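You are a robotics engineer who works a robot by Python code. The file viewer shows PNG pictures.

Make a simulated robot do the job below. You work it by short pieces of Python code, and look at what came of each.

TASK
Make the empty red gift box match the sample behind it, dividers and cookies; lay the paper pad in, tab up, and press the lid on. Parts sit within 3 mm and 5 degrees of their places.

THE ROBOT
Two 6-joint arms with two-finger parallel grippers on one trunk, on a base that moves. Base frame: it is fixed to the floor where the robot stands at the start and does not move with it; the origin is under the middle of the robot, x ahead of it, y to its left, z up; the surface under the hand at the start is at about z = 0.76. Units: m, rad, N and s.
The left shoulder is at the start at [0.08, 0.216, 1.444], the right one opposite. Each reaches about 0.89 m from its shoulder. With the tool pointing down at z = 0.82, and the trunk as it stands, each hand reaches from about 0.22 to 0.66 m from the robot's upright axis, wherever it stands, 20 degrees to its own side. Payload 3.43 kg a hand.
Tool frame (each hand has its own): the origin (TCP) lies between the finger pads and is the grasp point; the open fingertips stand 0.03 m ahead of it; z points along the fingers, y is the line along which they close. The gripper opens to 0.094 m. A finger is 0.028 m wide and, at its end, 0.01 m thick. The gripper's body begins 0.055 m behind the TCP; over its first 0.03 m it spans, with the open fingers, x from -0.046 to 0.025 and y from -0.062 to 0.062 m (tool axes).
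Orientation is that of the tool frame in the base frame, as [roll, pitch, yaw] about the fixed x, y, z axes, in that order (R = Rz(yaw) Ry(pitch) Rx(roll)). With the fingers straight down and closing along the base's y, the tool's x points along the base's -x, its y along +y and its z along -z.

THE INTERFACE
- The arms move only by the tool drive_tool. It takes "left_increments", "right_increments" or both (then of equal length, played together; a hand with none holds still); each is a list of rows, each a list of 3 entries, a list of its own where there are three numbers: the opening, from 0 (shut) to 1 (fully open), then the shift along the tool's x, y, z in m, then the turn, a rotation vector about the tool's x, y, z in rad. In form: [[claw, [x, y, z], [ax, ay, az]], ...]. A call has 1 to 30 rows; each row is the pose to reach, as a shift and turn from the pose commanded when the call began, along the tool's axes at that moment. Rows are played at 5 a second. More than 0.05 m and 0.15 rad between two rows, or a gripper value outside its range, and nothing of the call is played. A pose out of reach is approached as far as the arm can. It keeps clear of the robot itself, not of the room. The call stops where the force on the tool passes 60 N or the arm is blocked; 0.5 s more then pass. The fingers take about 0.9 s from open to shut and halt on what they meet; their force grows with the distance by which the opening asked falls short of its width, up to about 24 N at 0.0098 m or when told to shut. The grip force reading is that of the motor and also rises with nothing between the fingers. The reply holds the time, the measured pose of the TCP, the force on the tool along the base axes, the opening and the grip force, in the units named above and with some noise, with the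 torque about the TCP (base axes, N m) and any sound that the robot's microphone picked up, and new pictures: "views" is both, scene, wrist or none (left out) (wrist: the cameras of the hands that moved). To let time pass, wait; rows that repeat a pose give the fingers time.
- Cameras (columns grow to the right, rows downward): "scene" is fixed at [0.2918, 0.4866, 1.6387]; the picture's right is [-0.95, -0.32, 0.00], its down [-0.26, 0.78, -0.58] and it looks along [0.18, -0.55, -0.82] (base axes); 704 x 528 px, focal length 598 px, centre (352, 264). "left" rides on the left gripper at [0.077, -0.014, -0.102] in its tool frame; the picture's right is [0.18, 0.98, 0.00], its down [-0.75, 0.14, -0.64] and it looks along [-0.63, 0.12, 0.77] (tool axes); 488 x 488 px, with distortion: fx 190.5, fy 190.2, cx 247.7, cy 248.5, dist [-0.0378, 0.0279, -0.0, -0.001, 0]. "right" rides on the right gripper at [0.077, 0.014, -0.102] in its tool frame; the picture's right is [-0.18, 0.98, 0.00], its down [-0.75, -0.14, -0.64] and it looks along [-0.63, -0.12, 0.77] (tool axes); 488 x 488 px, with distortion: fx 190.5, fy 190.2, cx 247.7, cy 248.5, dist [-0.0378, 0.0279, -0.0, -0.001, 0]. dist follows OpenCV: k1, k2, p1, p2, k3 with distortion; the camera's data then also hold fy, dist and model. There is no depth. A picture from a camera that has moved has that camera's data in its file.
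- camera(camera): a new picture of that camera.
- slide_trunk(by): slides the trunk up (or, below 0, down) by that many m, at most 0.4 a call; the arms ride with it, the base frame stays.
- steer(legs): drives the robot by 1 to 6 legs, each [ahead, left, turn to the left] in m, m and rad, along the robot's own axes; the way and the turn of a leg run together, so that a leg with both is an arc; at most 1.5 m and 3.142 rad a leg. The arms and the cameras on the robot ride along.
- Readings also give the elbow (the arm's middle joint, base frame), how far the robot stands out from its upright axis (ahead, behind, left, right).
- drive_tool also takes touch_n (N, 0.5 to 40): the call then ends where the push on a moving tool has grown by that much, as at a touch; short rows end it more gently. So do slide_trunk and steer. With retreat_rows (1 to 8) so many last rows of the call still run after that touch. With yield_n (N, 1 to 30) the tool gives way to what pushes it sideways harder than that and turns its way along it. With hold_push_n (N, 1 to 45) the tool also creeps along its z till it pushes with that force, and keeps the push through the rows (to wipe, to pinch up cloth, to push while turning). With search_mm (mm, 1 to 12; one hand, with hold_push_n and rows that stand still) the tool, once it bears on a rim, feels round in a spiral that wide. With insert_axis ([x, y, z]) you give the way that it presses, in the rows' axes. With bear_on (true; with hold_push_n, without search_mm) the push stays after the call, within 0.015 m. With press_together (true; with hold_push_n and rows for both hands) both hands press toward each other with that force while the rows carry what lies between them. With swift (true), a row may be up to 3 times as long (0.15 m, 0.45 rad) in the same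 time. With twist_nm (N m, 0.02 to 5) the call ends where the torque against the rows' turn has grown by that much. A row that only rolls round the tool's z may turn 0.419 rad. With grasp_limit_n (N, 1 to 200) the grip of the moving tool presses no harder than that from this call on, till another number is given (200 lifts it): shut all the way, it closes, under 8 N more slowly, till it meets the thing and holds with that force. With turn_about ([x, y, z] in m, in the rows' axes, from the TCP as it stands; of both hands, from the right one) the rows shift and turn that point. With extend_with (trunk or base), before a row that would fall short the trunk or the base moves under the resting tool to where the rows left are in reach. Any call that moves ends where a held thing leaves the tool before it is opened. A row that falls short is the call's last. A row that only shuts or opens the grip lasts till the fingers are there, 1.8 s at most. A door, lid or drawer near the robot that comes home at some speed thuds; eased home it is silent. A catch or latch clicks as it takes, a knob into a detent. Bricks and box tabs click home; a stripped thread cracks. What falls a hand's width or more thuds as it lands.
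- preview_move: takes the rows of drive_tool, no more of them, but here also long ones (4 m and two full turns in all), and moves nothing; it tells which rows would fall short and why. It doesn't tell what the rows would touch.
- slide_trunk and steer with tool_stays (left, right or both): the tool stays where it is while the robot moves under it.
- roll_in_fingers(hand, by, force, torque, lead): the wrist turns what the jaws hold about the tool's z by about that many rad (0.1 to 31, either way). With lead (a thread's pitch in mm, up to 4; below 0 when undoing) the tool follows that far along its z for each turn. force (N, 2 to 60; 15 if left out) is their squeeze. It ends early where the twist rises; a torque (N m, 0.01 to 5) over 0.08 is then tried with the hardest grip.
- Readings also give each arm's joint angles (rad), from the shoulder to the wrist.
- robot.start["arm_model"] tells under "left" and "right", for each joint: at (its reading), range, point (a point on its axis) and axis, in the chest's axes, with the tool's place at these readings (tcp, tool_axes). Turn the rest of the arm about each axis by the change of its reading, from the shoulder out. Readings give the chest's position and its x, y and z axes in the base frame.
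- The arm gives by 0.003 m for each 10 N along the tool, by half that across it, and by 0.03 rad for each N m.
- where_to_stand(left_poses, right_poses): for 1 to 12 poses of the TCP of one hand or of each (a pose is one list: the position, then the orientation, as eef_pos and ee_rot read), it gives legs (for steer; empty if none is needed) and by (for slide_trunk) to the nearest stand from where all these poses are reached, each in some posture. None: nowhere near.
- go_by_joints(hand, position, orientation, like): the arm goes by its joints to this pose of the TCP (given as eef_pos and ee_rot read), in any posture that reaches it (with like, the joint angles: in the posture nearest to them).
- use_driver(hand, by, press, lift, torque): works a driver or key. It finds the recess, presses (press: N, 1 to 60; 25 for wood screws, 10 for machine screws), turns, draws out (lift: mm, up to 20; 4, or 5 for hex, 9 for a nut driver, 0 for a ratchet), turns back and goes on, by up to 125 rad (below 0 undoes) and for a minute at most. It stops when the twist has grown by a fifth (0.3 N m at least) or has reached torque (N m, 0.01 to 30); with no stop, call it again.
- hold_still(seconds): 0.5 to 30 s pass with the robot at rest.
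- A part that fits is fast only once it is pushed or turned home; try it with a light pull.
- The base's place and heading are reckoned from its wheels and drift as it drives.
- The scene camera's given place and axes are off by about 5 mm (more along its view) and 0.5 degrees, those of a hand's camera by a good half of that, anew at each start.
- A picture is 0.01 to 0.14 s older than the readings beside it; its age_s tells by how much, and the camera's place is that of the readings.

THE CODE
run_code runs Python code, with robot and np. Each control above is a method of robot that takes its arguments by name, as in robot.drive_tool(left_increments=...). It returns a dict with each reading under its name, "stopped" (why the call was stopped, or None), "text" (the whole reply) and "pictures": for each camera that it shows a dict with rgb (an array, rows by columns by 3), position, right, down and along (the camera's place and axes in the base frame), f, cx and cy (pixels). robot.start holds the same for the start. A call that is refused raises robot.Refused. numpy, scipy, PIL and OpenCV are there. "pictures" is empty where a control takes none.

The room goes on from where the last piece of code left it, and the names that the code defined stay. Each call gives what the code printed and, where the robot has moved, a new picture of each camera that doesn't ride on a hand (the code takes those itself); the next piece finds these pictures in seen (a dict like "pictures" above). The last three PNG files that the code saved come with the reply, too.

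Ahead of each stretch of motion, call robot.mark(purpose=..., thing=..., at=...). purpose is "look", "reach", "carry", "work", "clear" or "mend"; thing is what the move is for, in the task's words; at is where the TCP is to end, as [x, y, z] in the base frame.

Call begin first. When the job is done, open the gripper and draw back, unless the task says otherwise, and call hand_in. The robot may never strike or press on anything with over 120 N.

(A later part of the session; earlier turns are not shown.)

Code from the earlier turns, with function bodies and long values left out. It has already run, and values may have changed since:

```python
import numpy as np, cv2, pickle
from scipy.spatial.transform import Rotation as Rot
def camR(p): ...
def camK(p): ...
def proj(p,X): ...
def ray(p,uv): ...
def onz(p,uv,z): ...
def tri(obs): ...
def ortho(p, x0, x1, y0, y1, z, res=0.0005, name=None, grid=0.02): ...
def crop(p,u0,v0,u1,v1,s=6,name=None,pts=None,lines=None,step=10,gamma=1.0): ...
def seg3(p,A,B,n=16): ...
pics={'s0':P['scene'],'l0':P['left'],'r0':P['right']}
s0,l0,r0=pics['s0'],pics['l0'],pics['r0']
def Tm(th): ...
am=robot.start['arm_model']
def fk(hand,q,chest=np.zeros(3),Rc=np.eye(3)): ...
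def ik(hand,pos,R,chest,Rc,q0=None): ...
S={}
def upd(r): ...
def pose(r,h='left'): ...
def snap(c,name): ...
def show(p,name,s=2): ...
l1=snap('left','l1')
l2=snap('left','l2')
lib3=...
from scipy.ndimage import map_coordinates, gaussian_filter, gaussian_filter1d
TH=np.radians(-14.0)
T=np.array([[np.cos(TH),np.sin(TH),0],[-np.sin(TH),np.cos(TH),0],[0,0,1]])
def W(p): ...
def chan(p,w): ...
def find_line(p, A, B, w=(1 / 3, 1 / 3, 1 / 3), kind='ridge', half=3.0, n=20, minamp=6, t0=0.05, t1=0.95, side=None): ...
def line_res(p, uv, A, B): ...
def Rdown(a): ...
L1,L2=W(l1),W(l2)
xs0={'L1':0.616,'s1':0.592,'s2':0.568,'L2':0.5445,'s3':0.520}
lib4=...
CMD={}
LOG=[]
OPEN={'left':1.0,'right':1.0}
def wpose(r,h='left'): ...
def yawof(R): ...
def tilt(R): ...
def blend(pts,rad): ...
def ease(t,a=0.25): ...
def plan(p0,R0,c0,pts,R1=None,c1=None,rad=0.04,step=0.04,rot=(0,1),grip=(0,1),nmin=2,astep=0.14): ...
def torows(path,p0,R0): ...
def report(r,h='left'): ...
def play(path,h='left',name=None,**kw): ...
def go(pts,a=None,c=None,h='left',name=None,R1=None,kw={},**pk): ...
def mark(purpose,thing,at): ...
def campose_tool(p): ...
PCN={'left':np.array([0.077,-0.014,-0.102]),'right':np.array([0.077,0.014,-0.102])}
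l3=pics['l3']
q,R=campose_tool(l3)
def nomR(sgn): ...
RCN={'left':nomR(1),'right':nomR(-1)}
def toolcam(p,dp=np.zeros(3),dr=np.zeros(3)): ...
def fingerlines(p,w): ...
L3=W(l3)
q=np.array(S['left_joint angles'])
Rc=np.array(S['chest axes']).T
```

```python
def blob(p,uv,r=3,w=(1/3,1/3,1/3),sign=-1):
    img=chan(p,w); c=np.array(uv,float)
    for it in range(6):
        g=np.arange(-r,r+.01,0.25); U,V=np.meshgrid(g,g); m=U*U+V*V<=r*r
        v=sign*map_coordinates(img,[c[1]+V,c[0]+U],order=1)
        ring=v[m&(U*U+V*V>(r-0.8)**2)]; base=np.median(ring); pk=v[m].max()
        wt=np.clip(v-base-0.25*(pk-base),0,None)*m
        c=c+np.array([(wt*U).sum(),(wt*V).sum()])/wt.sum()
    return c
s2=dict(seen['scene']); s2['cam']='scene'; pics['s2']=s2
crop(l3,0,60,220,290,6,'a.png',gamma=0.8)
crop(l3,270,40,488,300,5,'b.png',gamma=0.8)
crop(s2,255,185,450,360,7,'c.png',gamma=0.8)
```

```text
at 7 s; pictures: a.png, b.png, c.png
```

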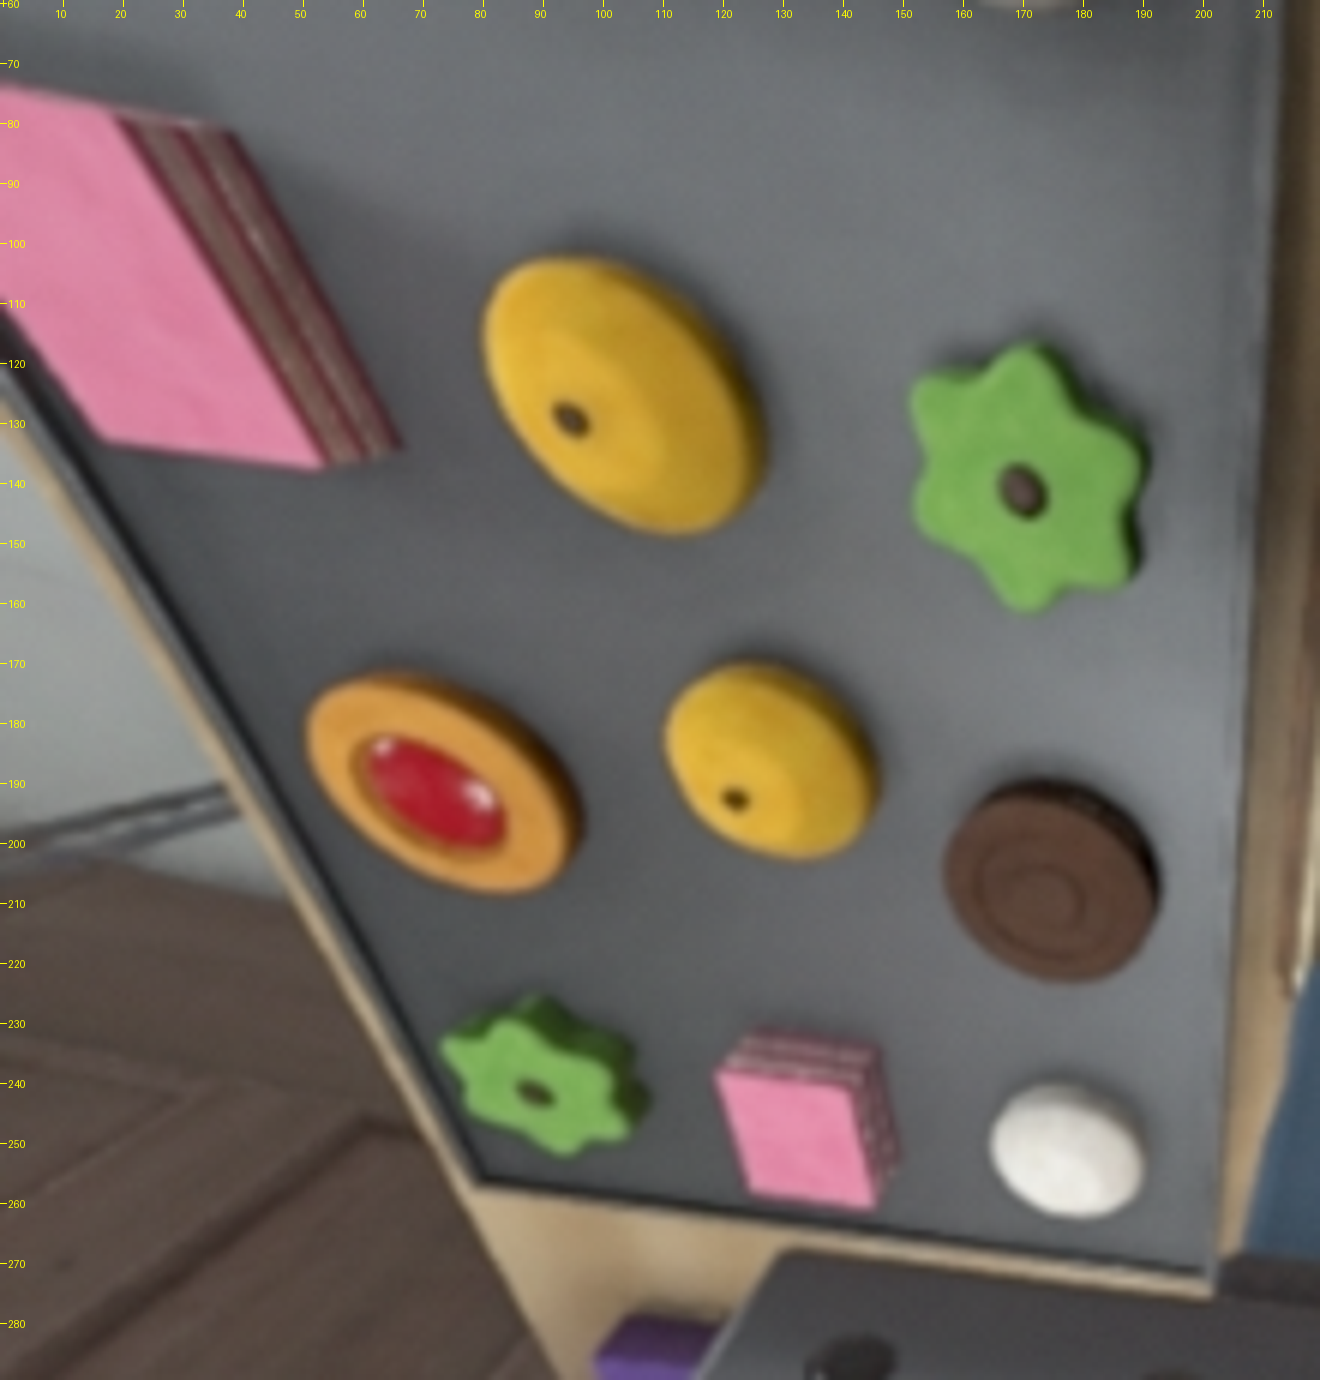

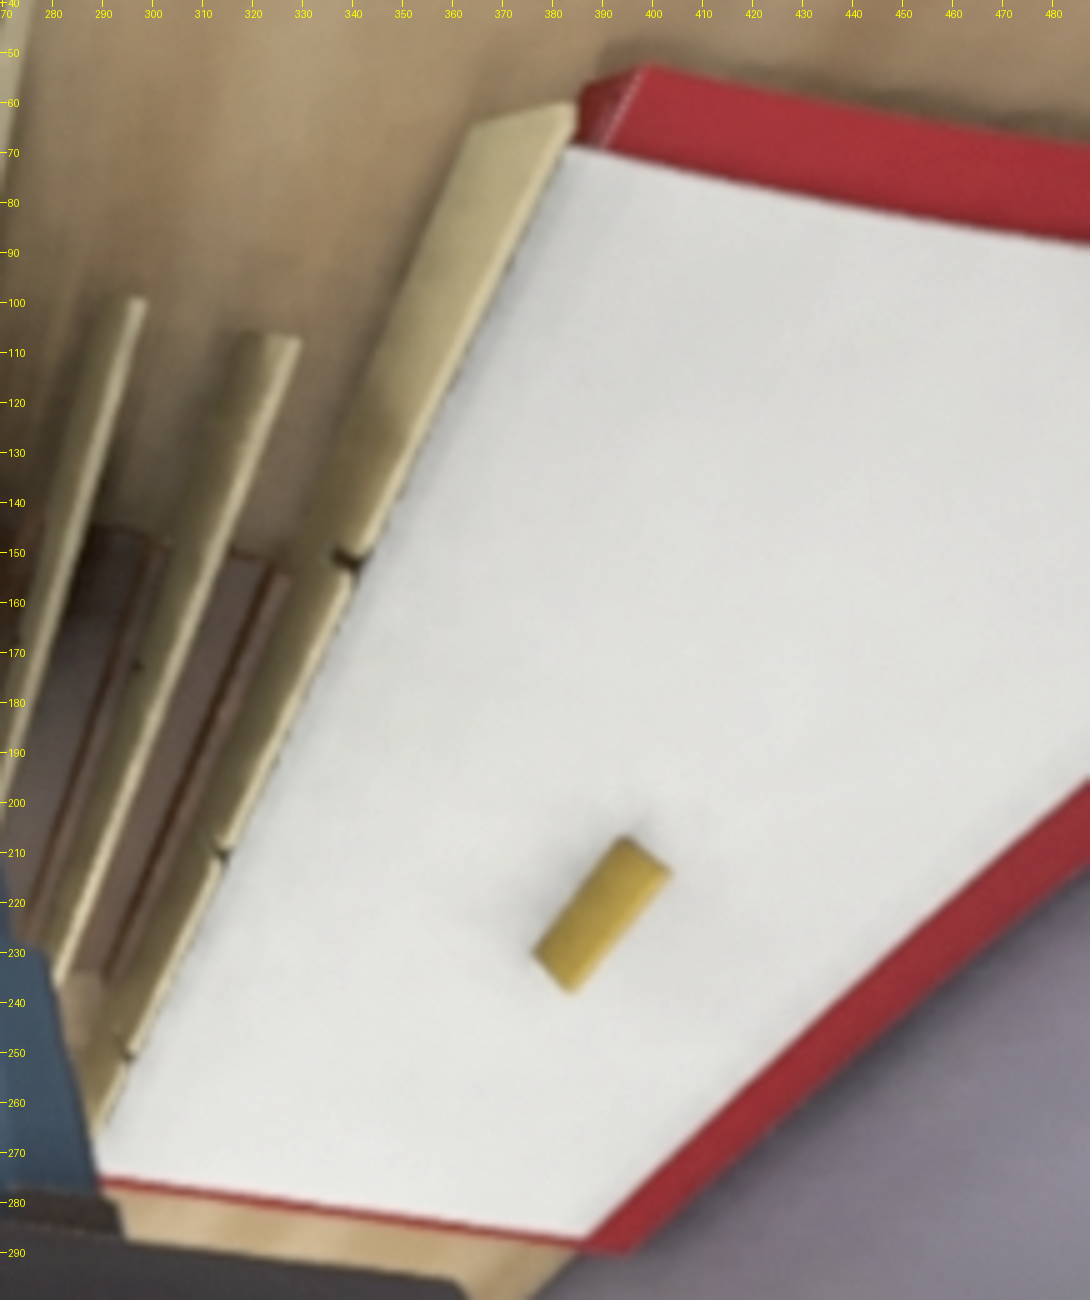

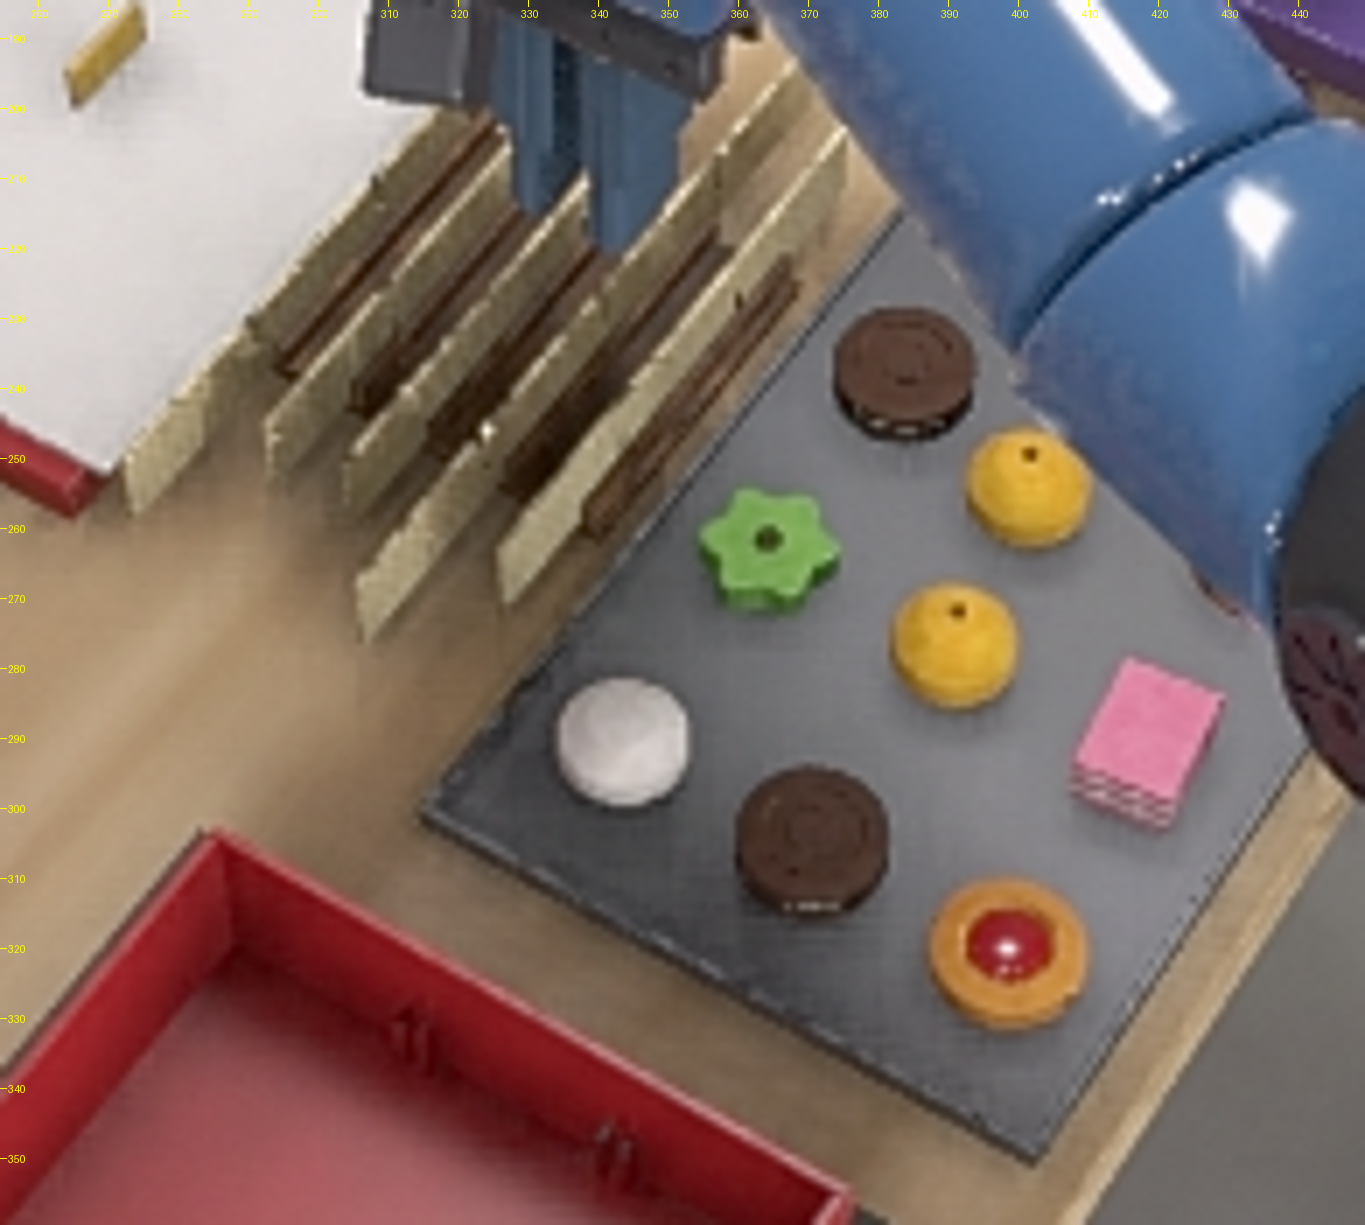

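```python
lib5=r'''
class BA:
    def __init__(s): s.par={}; s.obs=[]; s.cams={}
    def add(s,n,v,sig=None,prior=None):
        if n in s.par: return
        v=np.atleast_1d(np.array(v,float)); s.par[n]=dict(v=v.copy(),m=v.copy() if prior is None else np.array(prior,float),s=None if sig is None else np.ones_like(v)*np.array(sig,float))
    def vals(s): return {n:d['v'] for n,d in s.par.items()}
    def addcam(s,name,sp=0.0007,sr=0.002,base=None):
        p=pics[name]; h=p.get('cam','scene')
        if h=='scene':
            s.add('scene',np.zeros(6),[.01]*3+[.015]*3); s.cams[name]=('scene',None,None,None); return
        q,R=campose_tool(p)
        if 'tcp' in p:
            q2,R2=T@p['tcp'],T@p['Rt']; q=(q+q2)/2; R=R@Rot.from_rotvec(Rot.from_matrix(R.T@R2).as_rotvec()/2).as_matrix()
        s.add('mount_'+h,np.zeros(6),[.002]*3+[.004]*3); s.add('d_'+name,np.zeros(6),[sp]*3+[sr]*3)
        if base: s.add(base,np.zeros(6),[.006,.006,.0003,.0005,.0005,.01])
        s.cams[name]=(h,q,R,base)
    def tool(s,name,V=None):
        V=V or s.vals(); h,q,R,base=s.cams[name]; d=V['d_'+name]
        q=q+d[:3]; R=Rot.from_rotvec(d[3:]).as_matrix()@R
        if base: b=V[base]; Rb=Rot.from_rotvec(b[3:]).as_matrix(); q=Rb@q+b[:3]; R=Rb@R
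        return q,R
    def cam(s,name,V=None,intool=False):
        V=V or s.vals(); h=s.cams[name][0]; p=dict(pics[name])
        if h=='scene':
            d=V['scene']; R=Rot.from_rotvec(d[3:]).as_matrix()@T@camR(p); c=T@p['position']+d[:3]
        else:
            q,Rt=(np.zeros(3),np.eye(3)) if intool else s.tool(name,V); m=V['mount_'+h]
            c=q+Rt@(PCN[h]+m[:3]); R=Rt@Rot.from_rotvec(m[3:]).as_matrix()@RCN[h]
        p['position']=c; p['right'],p['down'],p['along']=R.T
        return p
    def pt(s,name,fn,uv,sig=0.5,intool=False,tag=''): s.obs.append(('p',name,fn,np.array(uv,float),sig,intool,tag))
    def ln(s,name,fn,uv,sig=0.4,intool=False,tag=''):
        if len(uv): s.obs.append(('l',name,fn,np.array(uv,float),sig*max(1,np.sqrt(len(uv)/4)),intool,tag))
    def point(s,pn,views,sig=0.5):
        if pn not in s.par:
            X,_=tri([(s.cam(n),uv) for n,uv in views.items()]); s.add(pn,X)
        for n,uv in views.items(): s.pt(n,lambda V,pn=pn:V[pn],uv,sig,tag=pn)
    def ores(s,o,V,C):
        k,name,fn,uv,sig,it,tag=o
        if (name,it) not in C: C[name,it]=s.cam(name,V,it)
        p=C[name,it]
        if k=='p': return (proj(p,fn(V))-uv).ravel()
        if k=='f': return fn(V,p,uv)
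        A,B=fn(V); return line_res(p,uv,A,B)
    def solve(s,free=None,verbose=True,iters=6):
        names=[n for n in s.par if free is None or n in free]
        class Tr(dict):
            def __getitem__(q,k): q.used.add(k); return dict.__getitem__(q,k)
        deps=[]
        for o in s.obs:
            V=Tr(s.vals()); V.used=set(); s.ores(o,V,{}); deps.append(V.used)
        act=[i for i,d in enumerate(deps) if d&set(names)]
        off={}; N=0
        for n in names: off[n]=N; N+=len(s.par[n]['v'])
        for it in range(iters):
            V=s.vals(); C={}; r0={i:s.ores(s.obs[i],V,C) for i in act}
            ro={}; M=0
            for i in act: ro[i]=M; M+=len(r0[i])
            J=np.zeros((M,N)); r=np.zeros(M); wt=np.zeros(M)
            for i in act:
                r[ro[i]:ro[i]+len(r0[i])]=r0[i]; wt[ro[i]:ro[i]+len(r0[i])]=1/s.obs[i][4]/(1+(r0[i]/(1.0 if it>0 else 10))**2)**.5
            for n in names:
                ii=[i for i in act if n in deps[i]]
                for k in range(len(V[n])):
                    V2=dict(V); v=V[n].copy(); v[k]+=1e-6; V2[n]=v; C={}
                    for i in ii: J[ro[i]:ro[i]+len(r0[i]),off[n]+k]=(s.ores(s.obs[i],V2,C)-r0[i])/1e-6
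            Jw=J*wt[:,None]; H=Jw.T@Jw+np.eye(N)*1e-2; g=Jw.T@(r*wt)
            for n in names:
                d=s.par[n]
                if d['s'] is not None:
                    ix=np.arange(off[n],off[n]+len(d['v'])); H[ix,ix]+=1/d['s']**2; g[ix]+=(d['v']-d['m'])/d['s']**2
            dx=-np.linalg.solve(H,g)
            for n in names: s.par[n]['v']=s.par[n]['v']+dx[off[n]:off[n]+len(s.par[n]['v'])]
            if np.abs(dx).max()<2e-5: break
        sd=np.sqrt(np.diag(np.linalg.inv(H)))
        for n in names: s.par[n]['sd']=sd[off[n]:off[n]+len(s.par[n]['v'])]
        if verbose:
            V=s.vals(); C={}
            for i in act:
                o=s.obs[i]; e=s.ores(o,V,C)
                if verbose==2 or np.sqrt((e**2).mean())>0.6: print('  res',o[1],o[6],len(e),'mean %.2f rms %.2f'%(e.mean(),np.sqrt((e**2).mean())),e.round(1) if len(e)==2 else '')
    def show(s,*names):
        for n in names or s.par: print(n,(s.par[n]['v']*1000).round(1),'+-',(s.par[n].get('sd',np.zeros(1))*1000).round(1))
def camR(p):
    return np.stack([p['right'],p['down'],p['along']],1).astype(float)
def ray(p,uv):
    uv=np.asarray(uv,float); sh=uv.shape[:-1]; uv=uv.reshape(-1,2)
    K,d=camK(p)
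    xd=(uv[:,0]-K[0,2])/K[0,0]; yd=(uv[:,1]-K[1,2])/K[1,1]
    x=xd.copy(); y=yd.copy()
    if d.any():
        rd=np.hypot(xd,yd)+1e-12; r=rd.copy()
        for i in range(5): r=r-(r*(1+d[0]*r*r+d[1]*r**4)-rd)/(1+3*d[0]*r*r+5*d[1]*r**4)
        x=xd*r/rd; y=yd*r/rd
        for i in range(3):
            r2=x*x+y*y; k=1+d[0]*r2+d[1]*r2*r2; dk=d[0]+2*d[1]*r2
            ex=x*k+d[3]*(r2+2*x*x)-xd; ey=y*k+2*d[3]*x*y-yd
            a=k+2*x*x*dk; b=2*x*y*dk; c=k+2*y*y*dk; det=a*c-b*b
            x=x-(c*ex-b*ey)/det; y=y-(a*ey-b*ex)/det
    D=np.stack([x,y,np.ones_like(x)],1)@camR(p).T
    D/=np.linalg.norm(D,axis=1,keepdims=True)
    return D.reshape(sh+(3,))
def frame(c,loc):
    # c = x,y,yaw ; loc = local x,y and z
    ca,sa=np.cos(c[2]),np.sin(c[2]); loc=np.array(loc,float)
    return np.stack([c[0]+ca*loc[...,0]-sa*loc[...,1],c[1]+sa*loc[...,0]+ca*loc[...,1],loc[...,2]],-1)
'''
open('lib5.py','w').write(lib5); exec(lib5)
s0['cam']='scene'
B=BA()
for n in('s0','s1','s2'): B.addcam(n)
B.addcam('l0',0.001,0.002,'base0'); B.addcam('r0',0.001,0.002,'base0'); B.addcam('l1',0.0015,0.003); B.addcam('r1',0.0015,0.003); B.addcam('l2'); B.addcam('l3')
bl=lambda n,uv,r=3,w=(1/3,1/3,1/3):blob(pics[n],uv,r,w)
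G=(0,1,0)
B.point('greenA',{'l1':bl('l1',(169,50.5),6,G),'l2':bl('l2',(138,32),10,G),'l3':bl('l3',(170,141.5),7,G),'s2':bl('s2',(364.2,261.5),3.5,G)},0.3)
B.point('greenB',{'l3':bl('l3',(88.7,241.5),4.5,G),'s0':bl('s0',(454,237),3.5,G)},0.3)
B.point('yelA',{'l3':bl('l3',(95,129.3),5,G),'s2':bl('s2',(391.3,271.7),2.5,G)},0.3)
B.point('yelB',{'l3':bl('l3',(122,192.5),4,G),'s2':bl('s2',(401.6,249.3),2.5,G)},0.3)
B.point('sYel',{'l1':bl('l1',(277,248),2.5,G),'l2':bl('l2',(282.3,282.3),2.5,G),'s2':bl('s2',(186.7,255.3),2.5,G)},0.4)
B.point('sGreen',{'l1':bl('l1',(364.5,231),2.5,G),'l2':bl('l2',(386.5,258.5),3,G),'s2':bl('s2',(139.5,356.5),3.5,G),'l0':bl('l0',(241,253),3,G)},0.4)
B.point('padFR',{'l3':(386,287.3),'l1':(113.5,238.5),'r0':(230.3,232.8),'s0':(270.5,145.3)},0.7)
B.point('padFL',{'l1':(214,251.3),'l0':(103.5,244.3),'s1':(200,214)},0.7)
B.point('lidFR',{'l3':(395.5,290.3),'l1':(113.5,244.3),'r0':(227,240),'s0':(264.3,139.8)},0.7)
B.point('lidNL',{'l3':(398.5,52.3),'l2':(218,205.5),'s1':(264.5,254.3)},0.8)
B.point('matFR',{'l1':(266,141.5),'l2':(269,152.5),'l0':(148,149.5)},0.7)
B.point('trayFL',{'l1':(253,104.5),'l2':(255,107.5),'l0':(130,111),'s2':(314,301.5)},1.0)
# rack: each divider x,y,yaw ; top z ; lengths ; slot pitch
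B.add('ztop',[0.787]); B.add('len',[0.218,0.166,0.056])
for nm,x in xs0.items(): B.add(nm,[x,-0.024,0.004])
def dv(nm,y): return lambda V:frame(V[nm],[0,y(V),V['ztop'][0]])
LL=lambda s:(lambda V:s*V['len'][0]/2); LS=lambda s:(lambda V:s*V['len'][1]/2); SL=lambda k:(lambda V:k*V['len'][2])
P_={'L2':[(LL(1),{'l3':(275.7,30.3),'l1':(224.7,133.5),'l2':(216.7,145.3),'r0':(422.7,72)}),(LL(-1),{'l1':(55,97),'r0':(229,61.8)}),
 (SL(1),{'l3':(256.8,133.3),'l1':(187.2,126.5),'l2':(168,136),'r0':(374,71.3)}),(SL(0),{'l3':(244.7,197),'l1':(146,118),'l2':(114,125.3),'r0':(327.3,69)}),(SL(-1),{'l1':(102.5,108.2),'l2':(52.7,110.3),'r0':(277.7,65.6)})],
 'L1':[(LL(-1),{'l1':(80.3,157.7),'l2':(32.3,173),'r0':(230.5,135.5)}),(LL(1),{'l3':(384,60.3),'r0':(386,145)}),(SL(1),{'l3':(340.7,152.7),'l1':(187.7,176.5),'r0':(348.5,143)}),(SL(0),{'l3':(314.5,210.5),'l1':(153,170.5),'l2':(129,189),'r0':(309.3,140.5)}),(SL(-1),{'l3':(296,250.7),'l1':(116.7,164.3),'l2':(82.5,181),'r0':(269.3,137.8)})],
 's1':[(LS(1),{'l3':(328.3,107),'l1':(204.7,164.3),'l2':(192,182),'r0':(376,124)}),(LS(-1),{'l1':(92.7,143.7),'l2':(46.7,156.5),'r0':(251,115.6)})],
 's2':[(LS(1),{'l3':(297.3,99),'l1':(205,148.2),'l2':(192,162.7),'r0':(386.3,100.2)}),(LS(-1),{'l1':(86.5,125),'l2':(33.5,132),'r0':(252.3,91.4)})],
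 's3':[(LS(1),{'l3':(230.7,82.3),'l1':(206.5,110.2),'l2':(191.7,115.2),'r0':(415.7,36)}),(LS(-1),{'l1':(69.3,77),'r0':(255.7,29)})]}
for nm,L in P_.items():
    for k,(y,vs) in enumerate(L):
        for n,uv in vs.items(): B.pt(n,dv(nm,y),uv,0.6,tag=f'{nm}_{k}')
B.solve()
B.show()
```

```text
res l2 lidNL 2 mean 0.90 rms 1.18 [0.1 1.7]
  res r0 L2_1 2 mean 0.55 rms 0.85 [ 1.2 -0.1]
  res r0 L2_2 2 mean 0.41 rms 0.63 [ 0.9 -0.1]
scene [-4.5  1.1  2.3 -2.1  6.   4.4] +- [5.2 5.5 5.  4.4 4.6 4.3]
mount_left [ 2.5  1.2 -0.1 -0.8 -1.   0.3] +- [0.9 0.9 1.6 2.3 2.9 3.2]
d_l0 [ 0.1 -0.   0.  -0.1 -0.1  0.2] +- [0.9 1.  0.9 1.9 1.9 1.9]
base0 [-0.3  0.9 -0.   0.  -0.  -1.3] +- [1.5 2.8 0.3 0.5 0.5 3.8]
mount_right [ 0.4  0.4  0.2 -0.8  0.1  0.4] +- [1.6 1.8 1.6 3.4 3.5 3.3]
d_r0 [-0.1  0.1 -0.1  0.2  0.  -0.1] +- [1.  1.  1.  1.9 2.  1.9]
d_l1 [-0.3 -0.4 -0.7  0.2  0.7 -0.1] +- [0.8 0.8 0.8 2.3 2.5 1.7]
d_r1 [0. 0. 0. 0. 0. 0.] +- [1.5 1.5 1.5 3.  3.  3. ]
d_l2 [-0.2 -0.   0.3 -0.1  0.   1. ] +- [0.6 0.6 0.5 1.7 1.9 1.5]
d_l3 [ 0.3  0.1 -0.1 -0.8 -0.2 -1.3] +- [0.7 0.7 0.6 1.9 1.9 1.6]
greenA [470.3   9.9 772.5] +- [0.7 0.8 2.4]
greenB [ 360.3 -125.6  773.1] +- [1.3 1.6 2.5]
yelA [415.1   9.9 783.7] +- [1.  0.9 2.4]
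yelB [424.1 -42.2 784. ] +- [1.  1.1 2.4]
sYel [695.2 202.  845.4] +- [1.9 1.4 2.5]
sGreen [652.9 370.2 806.4] +- [1.7 2.2 2.6]
padFR [ 788.9 -135.5  772.3] +- [3.1 2.3 3.3]
padFL [786.4  85.8 774.4] +- [4.  2.2 4.7]
lidFR [ 810.2 -141.8  770.5] +- [3.4 2.4 3.4]
lidNL [629.   93.6 773.2] +- [1.7 1.  3.1]
matFR [546.  151.4 758.9] +- [1.3 1.1 4.1]
trayFL [502.1 122.6 762. ] +- [1.1 1.2 4. ]
ztop [787.4] +- [2.4]
len [220.2 166.2  55.9] +- [1.6 1.2 0.4]
L1 [615.6 -23.6   3.3] +- [1.2 1.  4.2]
s1 [591.4 -24.3   1.7] +- [1.1 1.  4.6]
s2 [567.4 -24.2   2.1] +- [1.  1.  4.4]
L2 [543.3 -23.6   2.8] +- [0.9 1.  3.8]
s3 [519.1 -24.1   1.7] +- [0.8 1.  4.2]
at 7 s; pictures: none, as the robot has not moved
```

```python
def jpose(r,h='left'):
    Rc=np.array(r['chest axes']).T; U,_,Vt=np.linalg.svd(Rc); Rc=U@Vt
    p,R,_=fk(h,np.array(r[h+'_joint angles']),np.array(r['chest position']),Rc)
    U,_,Vt=np.linalg.svd(R)
    return T@p,T@U@Vt
p,R=jpose(S); print(p,yawof(R),tilt(R))
p,R=B.tool('l3'); print(p,yawof(R),tilt(R))
r2={'chest axes':[[0.969,-0.2472,-0.0003],[0.2472,0.969,-0.0001],[0.0003,0,1]],'chest position':[0.0148,-0.0543,1.3633],'left_joint angles':[-0.082,0.344,0.0,1.651,0.0,-1.995,0.082]}
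p,R=jpose(r2); print(p,yawof(R),tilt(R))
p,R=B.tool('l2'); print(p,yawof(R),tilt(R))
p,R=jpose(robot.start); print(p,yawof(R),tilt(R)); print(wpose(robot.start)[0])
```

```text
[ 0.5435 -0.0239  0.8596] 90.05388142350881 [-0.3542  0.0385]
[ 0.5445 -0.0233  0.8588] 90.09787569104353 [-0.3846  0.0538]
[0.5682 0.1258 0.9268] 179.68861957062066 [ 0.0008 -0.005 ]
[0.5692 0.1249 0.9258] 179.7504020477049 [0.0913 0.0263]
[0.4818 0.3026 1.0068] 194.0000000143119 [0.0006 0.0001]
[0.4821 0.303  1.0063]
at 7 s; pictures: none, as the robot has not moved
```

```python
lib6=r'''
def jpose(r,h='left'):
    Rc=np.array(r['chest axes']).T; U,_,Vt=np.linalg.svd(Rc); Rc=U@Vt
    p,R,_=fk(h,np.array(r[h+'_joint angles']),np.array(r['chest position']),Rc)
    U,_,Vt=np.linalg.svd(R)
    return T@p,T@U@Vt
HIST=[]
def est(h='left',name=None):
    pj,Rj=jpose(S,h); p,R=wpose(S,h)
    if name: p=(p+campose_tool(pics[name])[0])/2
    return (pj+p)/2,Rj
def report(r,h='left'):
    p,R=wpose(r,h); pj,Rj=jpose(r,h); HIST.append((h,{k:v for k,v in r.items() if k!='pictures'},CMD[h]))
    print(f"t={r['time']} stop={r['stopped']} pos={p} J={pj} yaw={yawof(Rj):.2f} tilt={tilt(Rj).round(2)} | cmd={CMD[h][0]} {yawof(CMD[h][1]):.2f} {tilt(CMD[h][1]).round(2)}\n    F={(T@np.array(r[h+'_wrist_force'])).round(1)} M={(T@np.array(r[h+'_ft_torque'])).round(2)} open={r[h+'_opening']} gf={r[h+'_gripper_force']}")
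    extra=[l for l in r['text'].split('\n') if not l.startswith(('time','left_','right_','trunk travel','robot x','stands out','chest ','left joints allow','right joints allow'))]
    if extra: print('   ',extra)
def snap(c,name,n=3):
    r=robot.camera(camera=c); p=dict(r['pictures'][c]); p['cam']=c
    acc=p['rgb'].astype(float)
    for i in range(n-1): acc+=robot.camera(camera=c)['pictures'][c]['rgb']
    p['rgb']=np.round(acc/n).astype(np.uint8)
    if c!='scene':
        p['tcp'],p['Rt']=pose(S,c); p['open']=S[c+'_opening']; p['jp']=jpose(S,c)
    pics[name]=p
    pickle.dump(p,open('pic_'+name+'.pkl','wb'))
    return p
def _addcam(s,name,sp=0.0006,sr=0.001,base=None):
    p=pics[name]; h=p.get('cam','scene')
    if h=='scene' or 'jp' not in p: return BA._old(s,name,sp,max(sr,0.002),base)
    q=(campose_tool(p)[0]+T@p['tcp']+p['jp'][0])/3
    s.add('mount_'+h,np.zeros(6),[.002]*3+[.004]*3); s.add('d_'+name,np.zeros(6),[sp]*3+[sr]*3)
    s.cams[name]=(h,q,p['jp'][1],base)
if not hasattr(BA,'_old'): BA._old=BA.addcam
BA.addcam=_addcam
def comp(target,a,actual=None,h='left',gain=1.0):
    # commanded pose that should bring the tool to the target, given its present error
    p,R=actual if actual is not None else est(h)
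    Rt=Rdown(a) if np.isscalar(a) else a
    dR=Rot.from_matrix(CMD[h][1]@R.T).as_rotvec()*gain
    return np.array(target,float)+(CMD[h][0]-p)*gain,Rot.from_rotvec(dR).as_matrix()@Rt
'''
open('lib6.py','w').write(lib6); exec(lib6)
pics['l3']['jp']=jpose(S); pics['l2']['jp']=jpose(r2)
for n in('l2','l3'): del B.par['d_'+n]; B.addcam(n)
B.solve(verbose=False); B.show('mount_left','L2','ztop'); print(B.tool('l3')[0])
qe,Re=campose_tool(l2); Rtrue=jpose(r2)[1]
CMD['left']=(CMD['left'][0],Rtrue@Re.T@CMD['left'][1]); print(yawof(CMD['left'][1]),tilt(CMD['left'][1]))
V=B.vals()
tgt=np.array([V['L2'][0],V['L2'][1],V['ztop'][0]+0.018])
pc,Rc_=comp(tgt,90+np.degrees(V['L2'][2]),B.tool('l3'),gain=0.7); print(tgt,pc,yawof(Rc_),tilt(Rc_))
mark('reach','long divider',tgt)
r=go([pc],R1=Rc_,step=0.02,name='l4')
show(pics['l4'],'a.png',3)
```

```text
mount_left [ 2.6  0.9 -0.  -0.6 -1.2  0.1] +- [0.8 0.8 1.6 2.2 2.8 3.2]
L2 [542.7 -23.7   2.2] +- [0.8 0.9 3.8]
ztop [787.6] +- [2.4]
[ 0.5442 -0.0235  0.8591]
90.36015285427891 [-0.1896 -0.0382]
[ 0.5427 -0.0237  0.8056] [ 0.5433 -0.0241  0.8063] 90.35246655344557 [ 0.1153 -0.0447]
t=8.8 stop=None pos=[ 0.5425 -0.0248  0.806 ] J=[ 0.5418 -0.0242  0.8062] yaw=90.19 tilt=[ 0.27 -0.11] | cmd=[ 0.5433 -0.0241  0.8063] 90.35 [ 0.11 -0.05]
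    F=[ 0.3 -0.8 -0.3] M=[ 0.01 -0.03  0.01] open=0.0119 gf=0.0
at 9 s; pictures: scene, a.png
```

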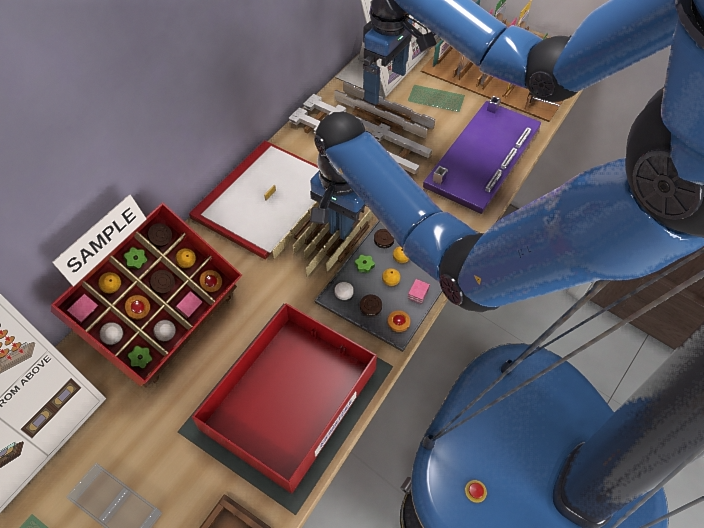

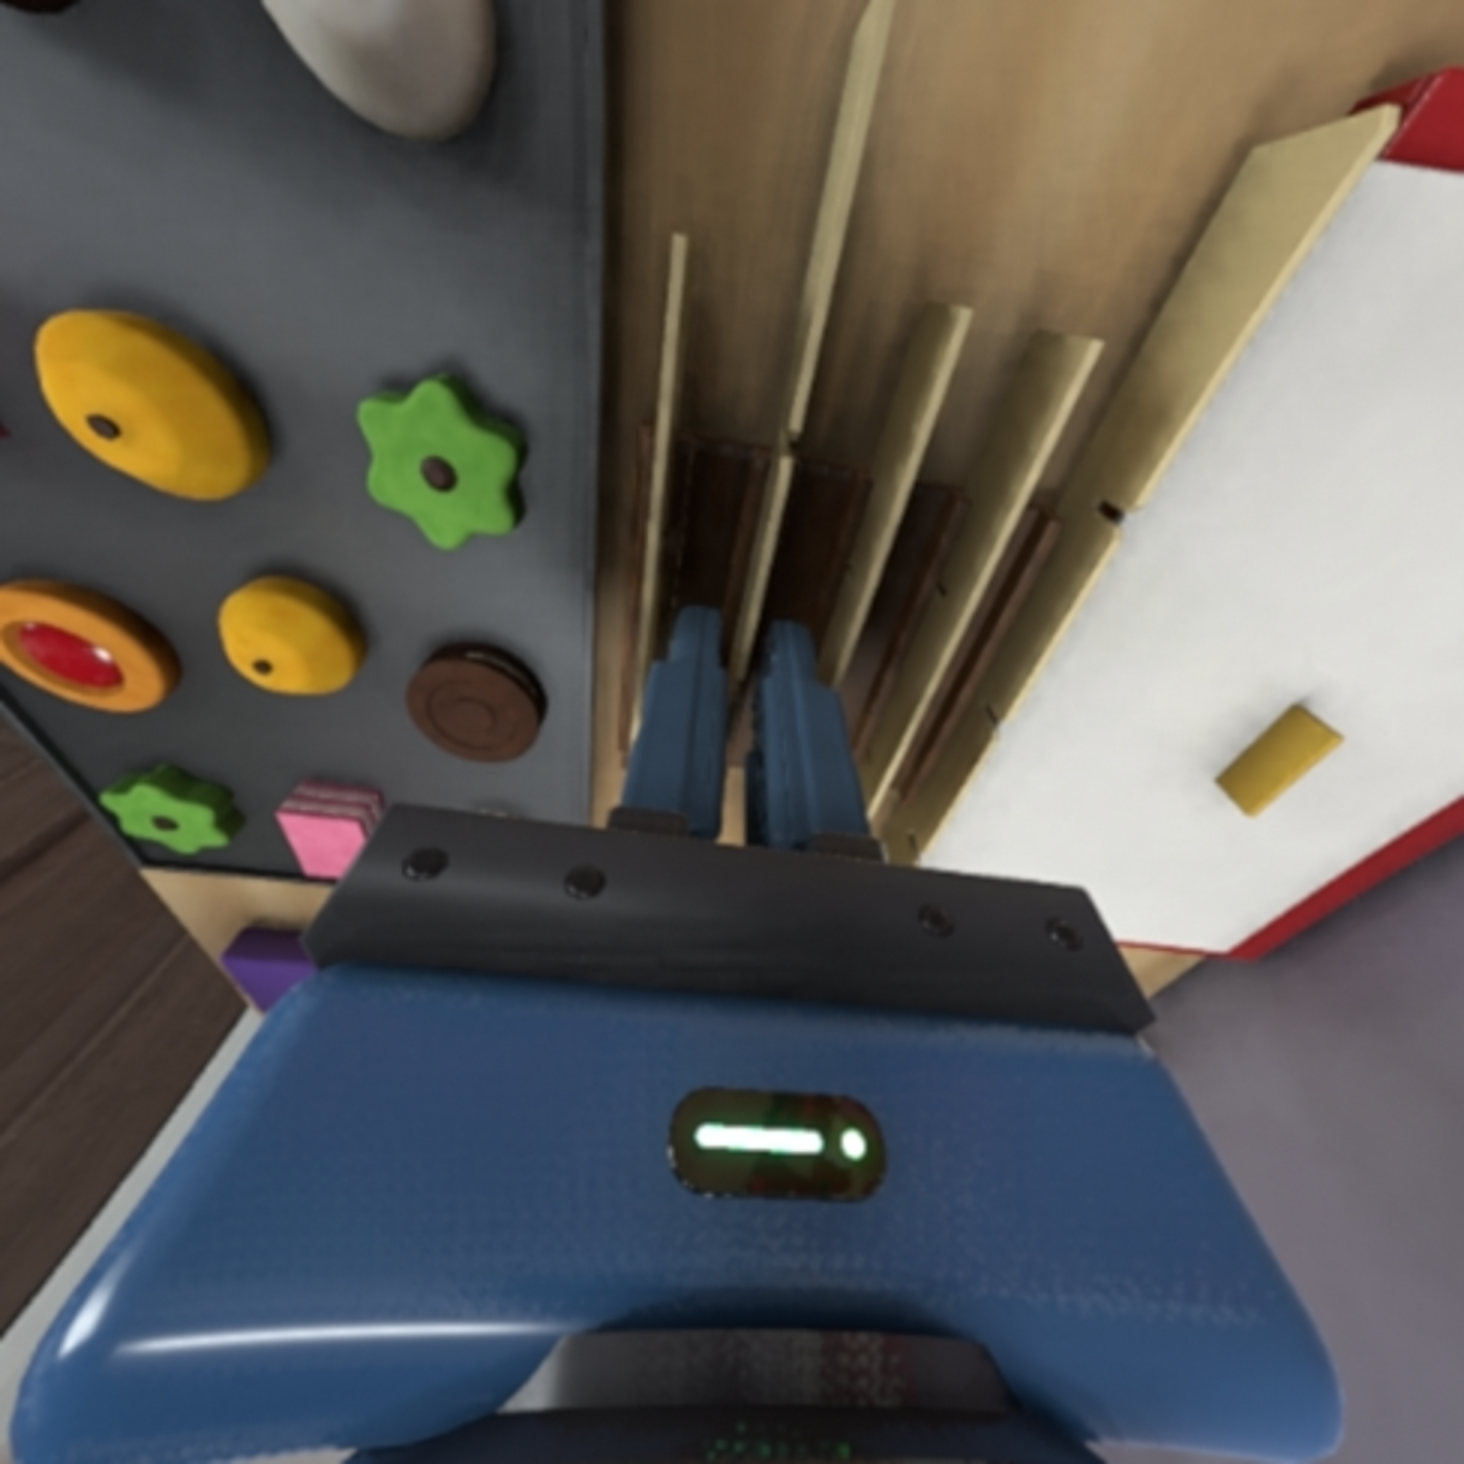

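```python
l4=pics['l4']; B.addcam('l4')
def addblob(n,pn,r):
    uv=blob(pics[n],proj(B.cam(n),B.vals()[pn]),r,G); B.pt(n,lambda V,pn=pn:V[pn],uv,0.3,tag=pn); return uv
for pn,r_ in(('greenA',9),('greenB',6),('yelA',8),('yelB',5)): print(addblob('l4',pn,r_))
B.solve(verbose=True); B.show('mount_left','d_l4','ztop','L2')
c=B.cam('l4'); V=B.vals()
pts=[proj(c,dv(nm,y)(V)) for nm,L in P_.items() for y,_ in L]
crop(l4,200,0,488,290,5,'a.png',pts=pts,gamma=0.7)
S_=snap('scene','s3',8)
crop(S_,170,290,400,520,6,'b.png',gamma=0.7)
crop(l1,260,0,488,180,6,'c.png',gamma=0.7)
```

```text
[146.2661 157.6941]
[ 54.4692 274.1007]
[ 34.5009 141.7838]
[ 87.1968 221.8316]
  res l2 lidNL 2 mean 0.90 rms 1.19 [0.1 1.7]
  res r0 L2_1 2 mean 0.54 rms 0.85 [ 1.2 -0.1]
  res r0 L2_2 2 mean 0.42 rms 0.65 [ 0.9 -0.1]
mount_left [ 2.8  0.8 -0.  -0.5 -1.3  0.2] +- [0.8 0.7 1.6 2.1 2.7 3.2]
d_l4 [ 0.1  0.3 -0.2 -0.  -0.1 -0.3] +- [0.5 0.4 0.5 1.  1.  0.9]
ztop [788.1] +- [2.3]
L2 [542.5 -23.7   2.3] +- [0.7 0.8 3.8]
at 9 s; pictures: a.png, b.png, c.png
```

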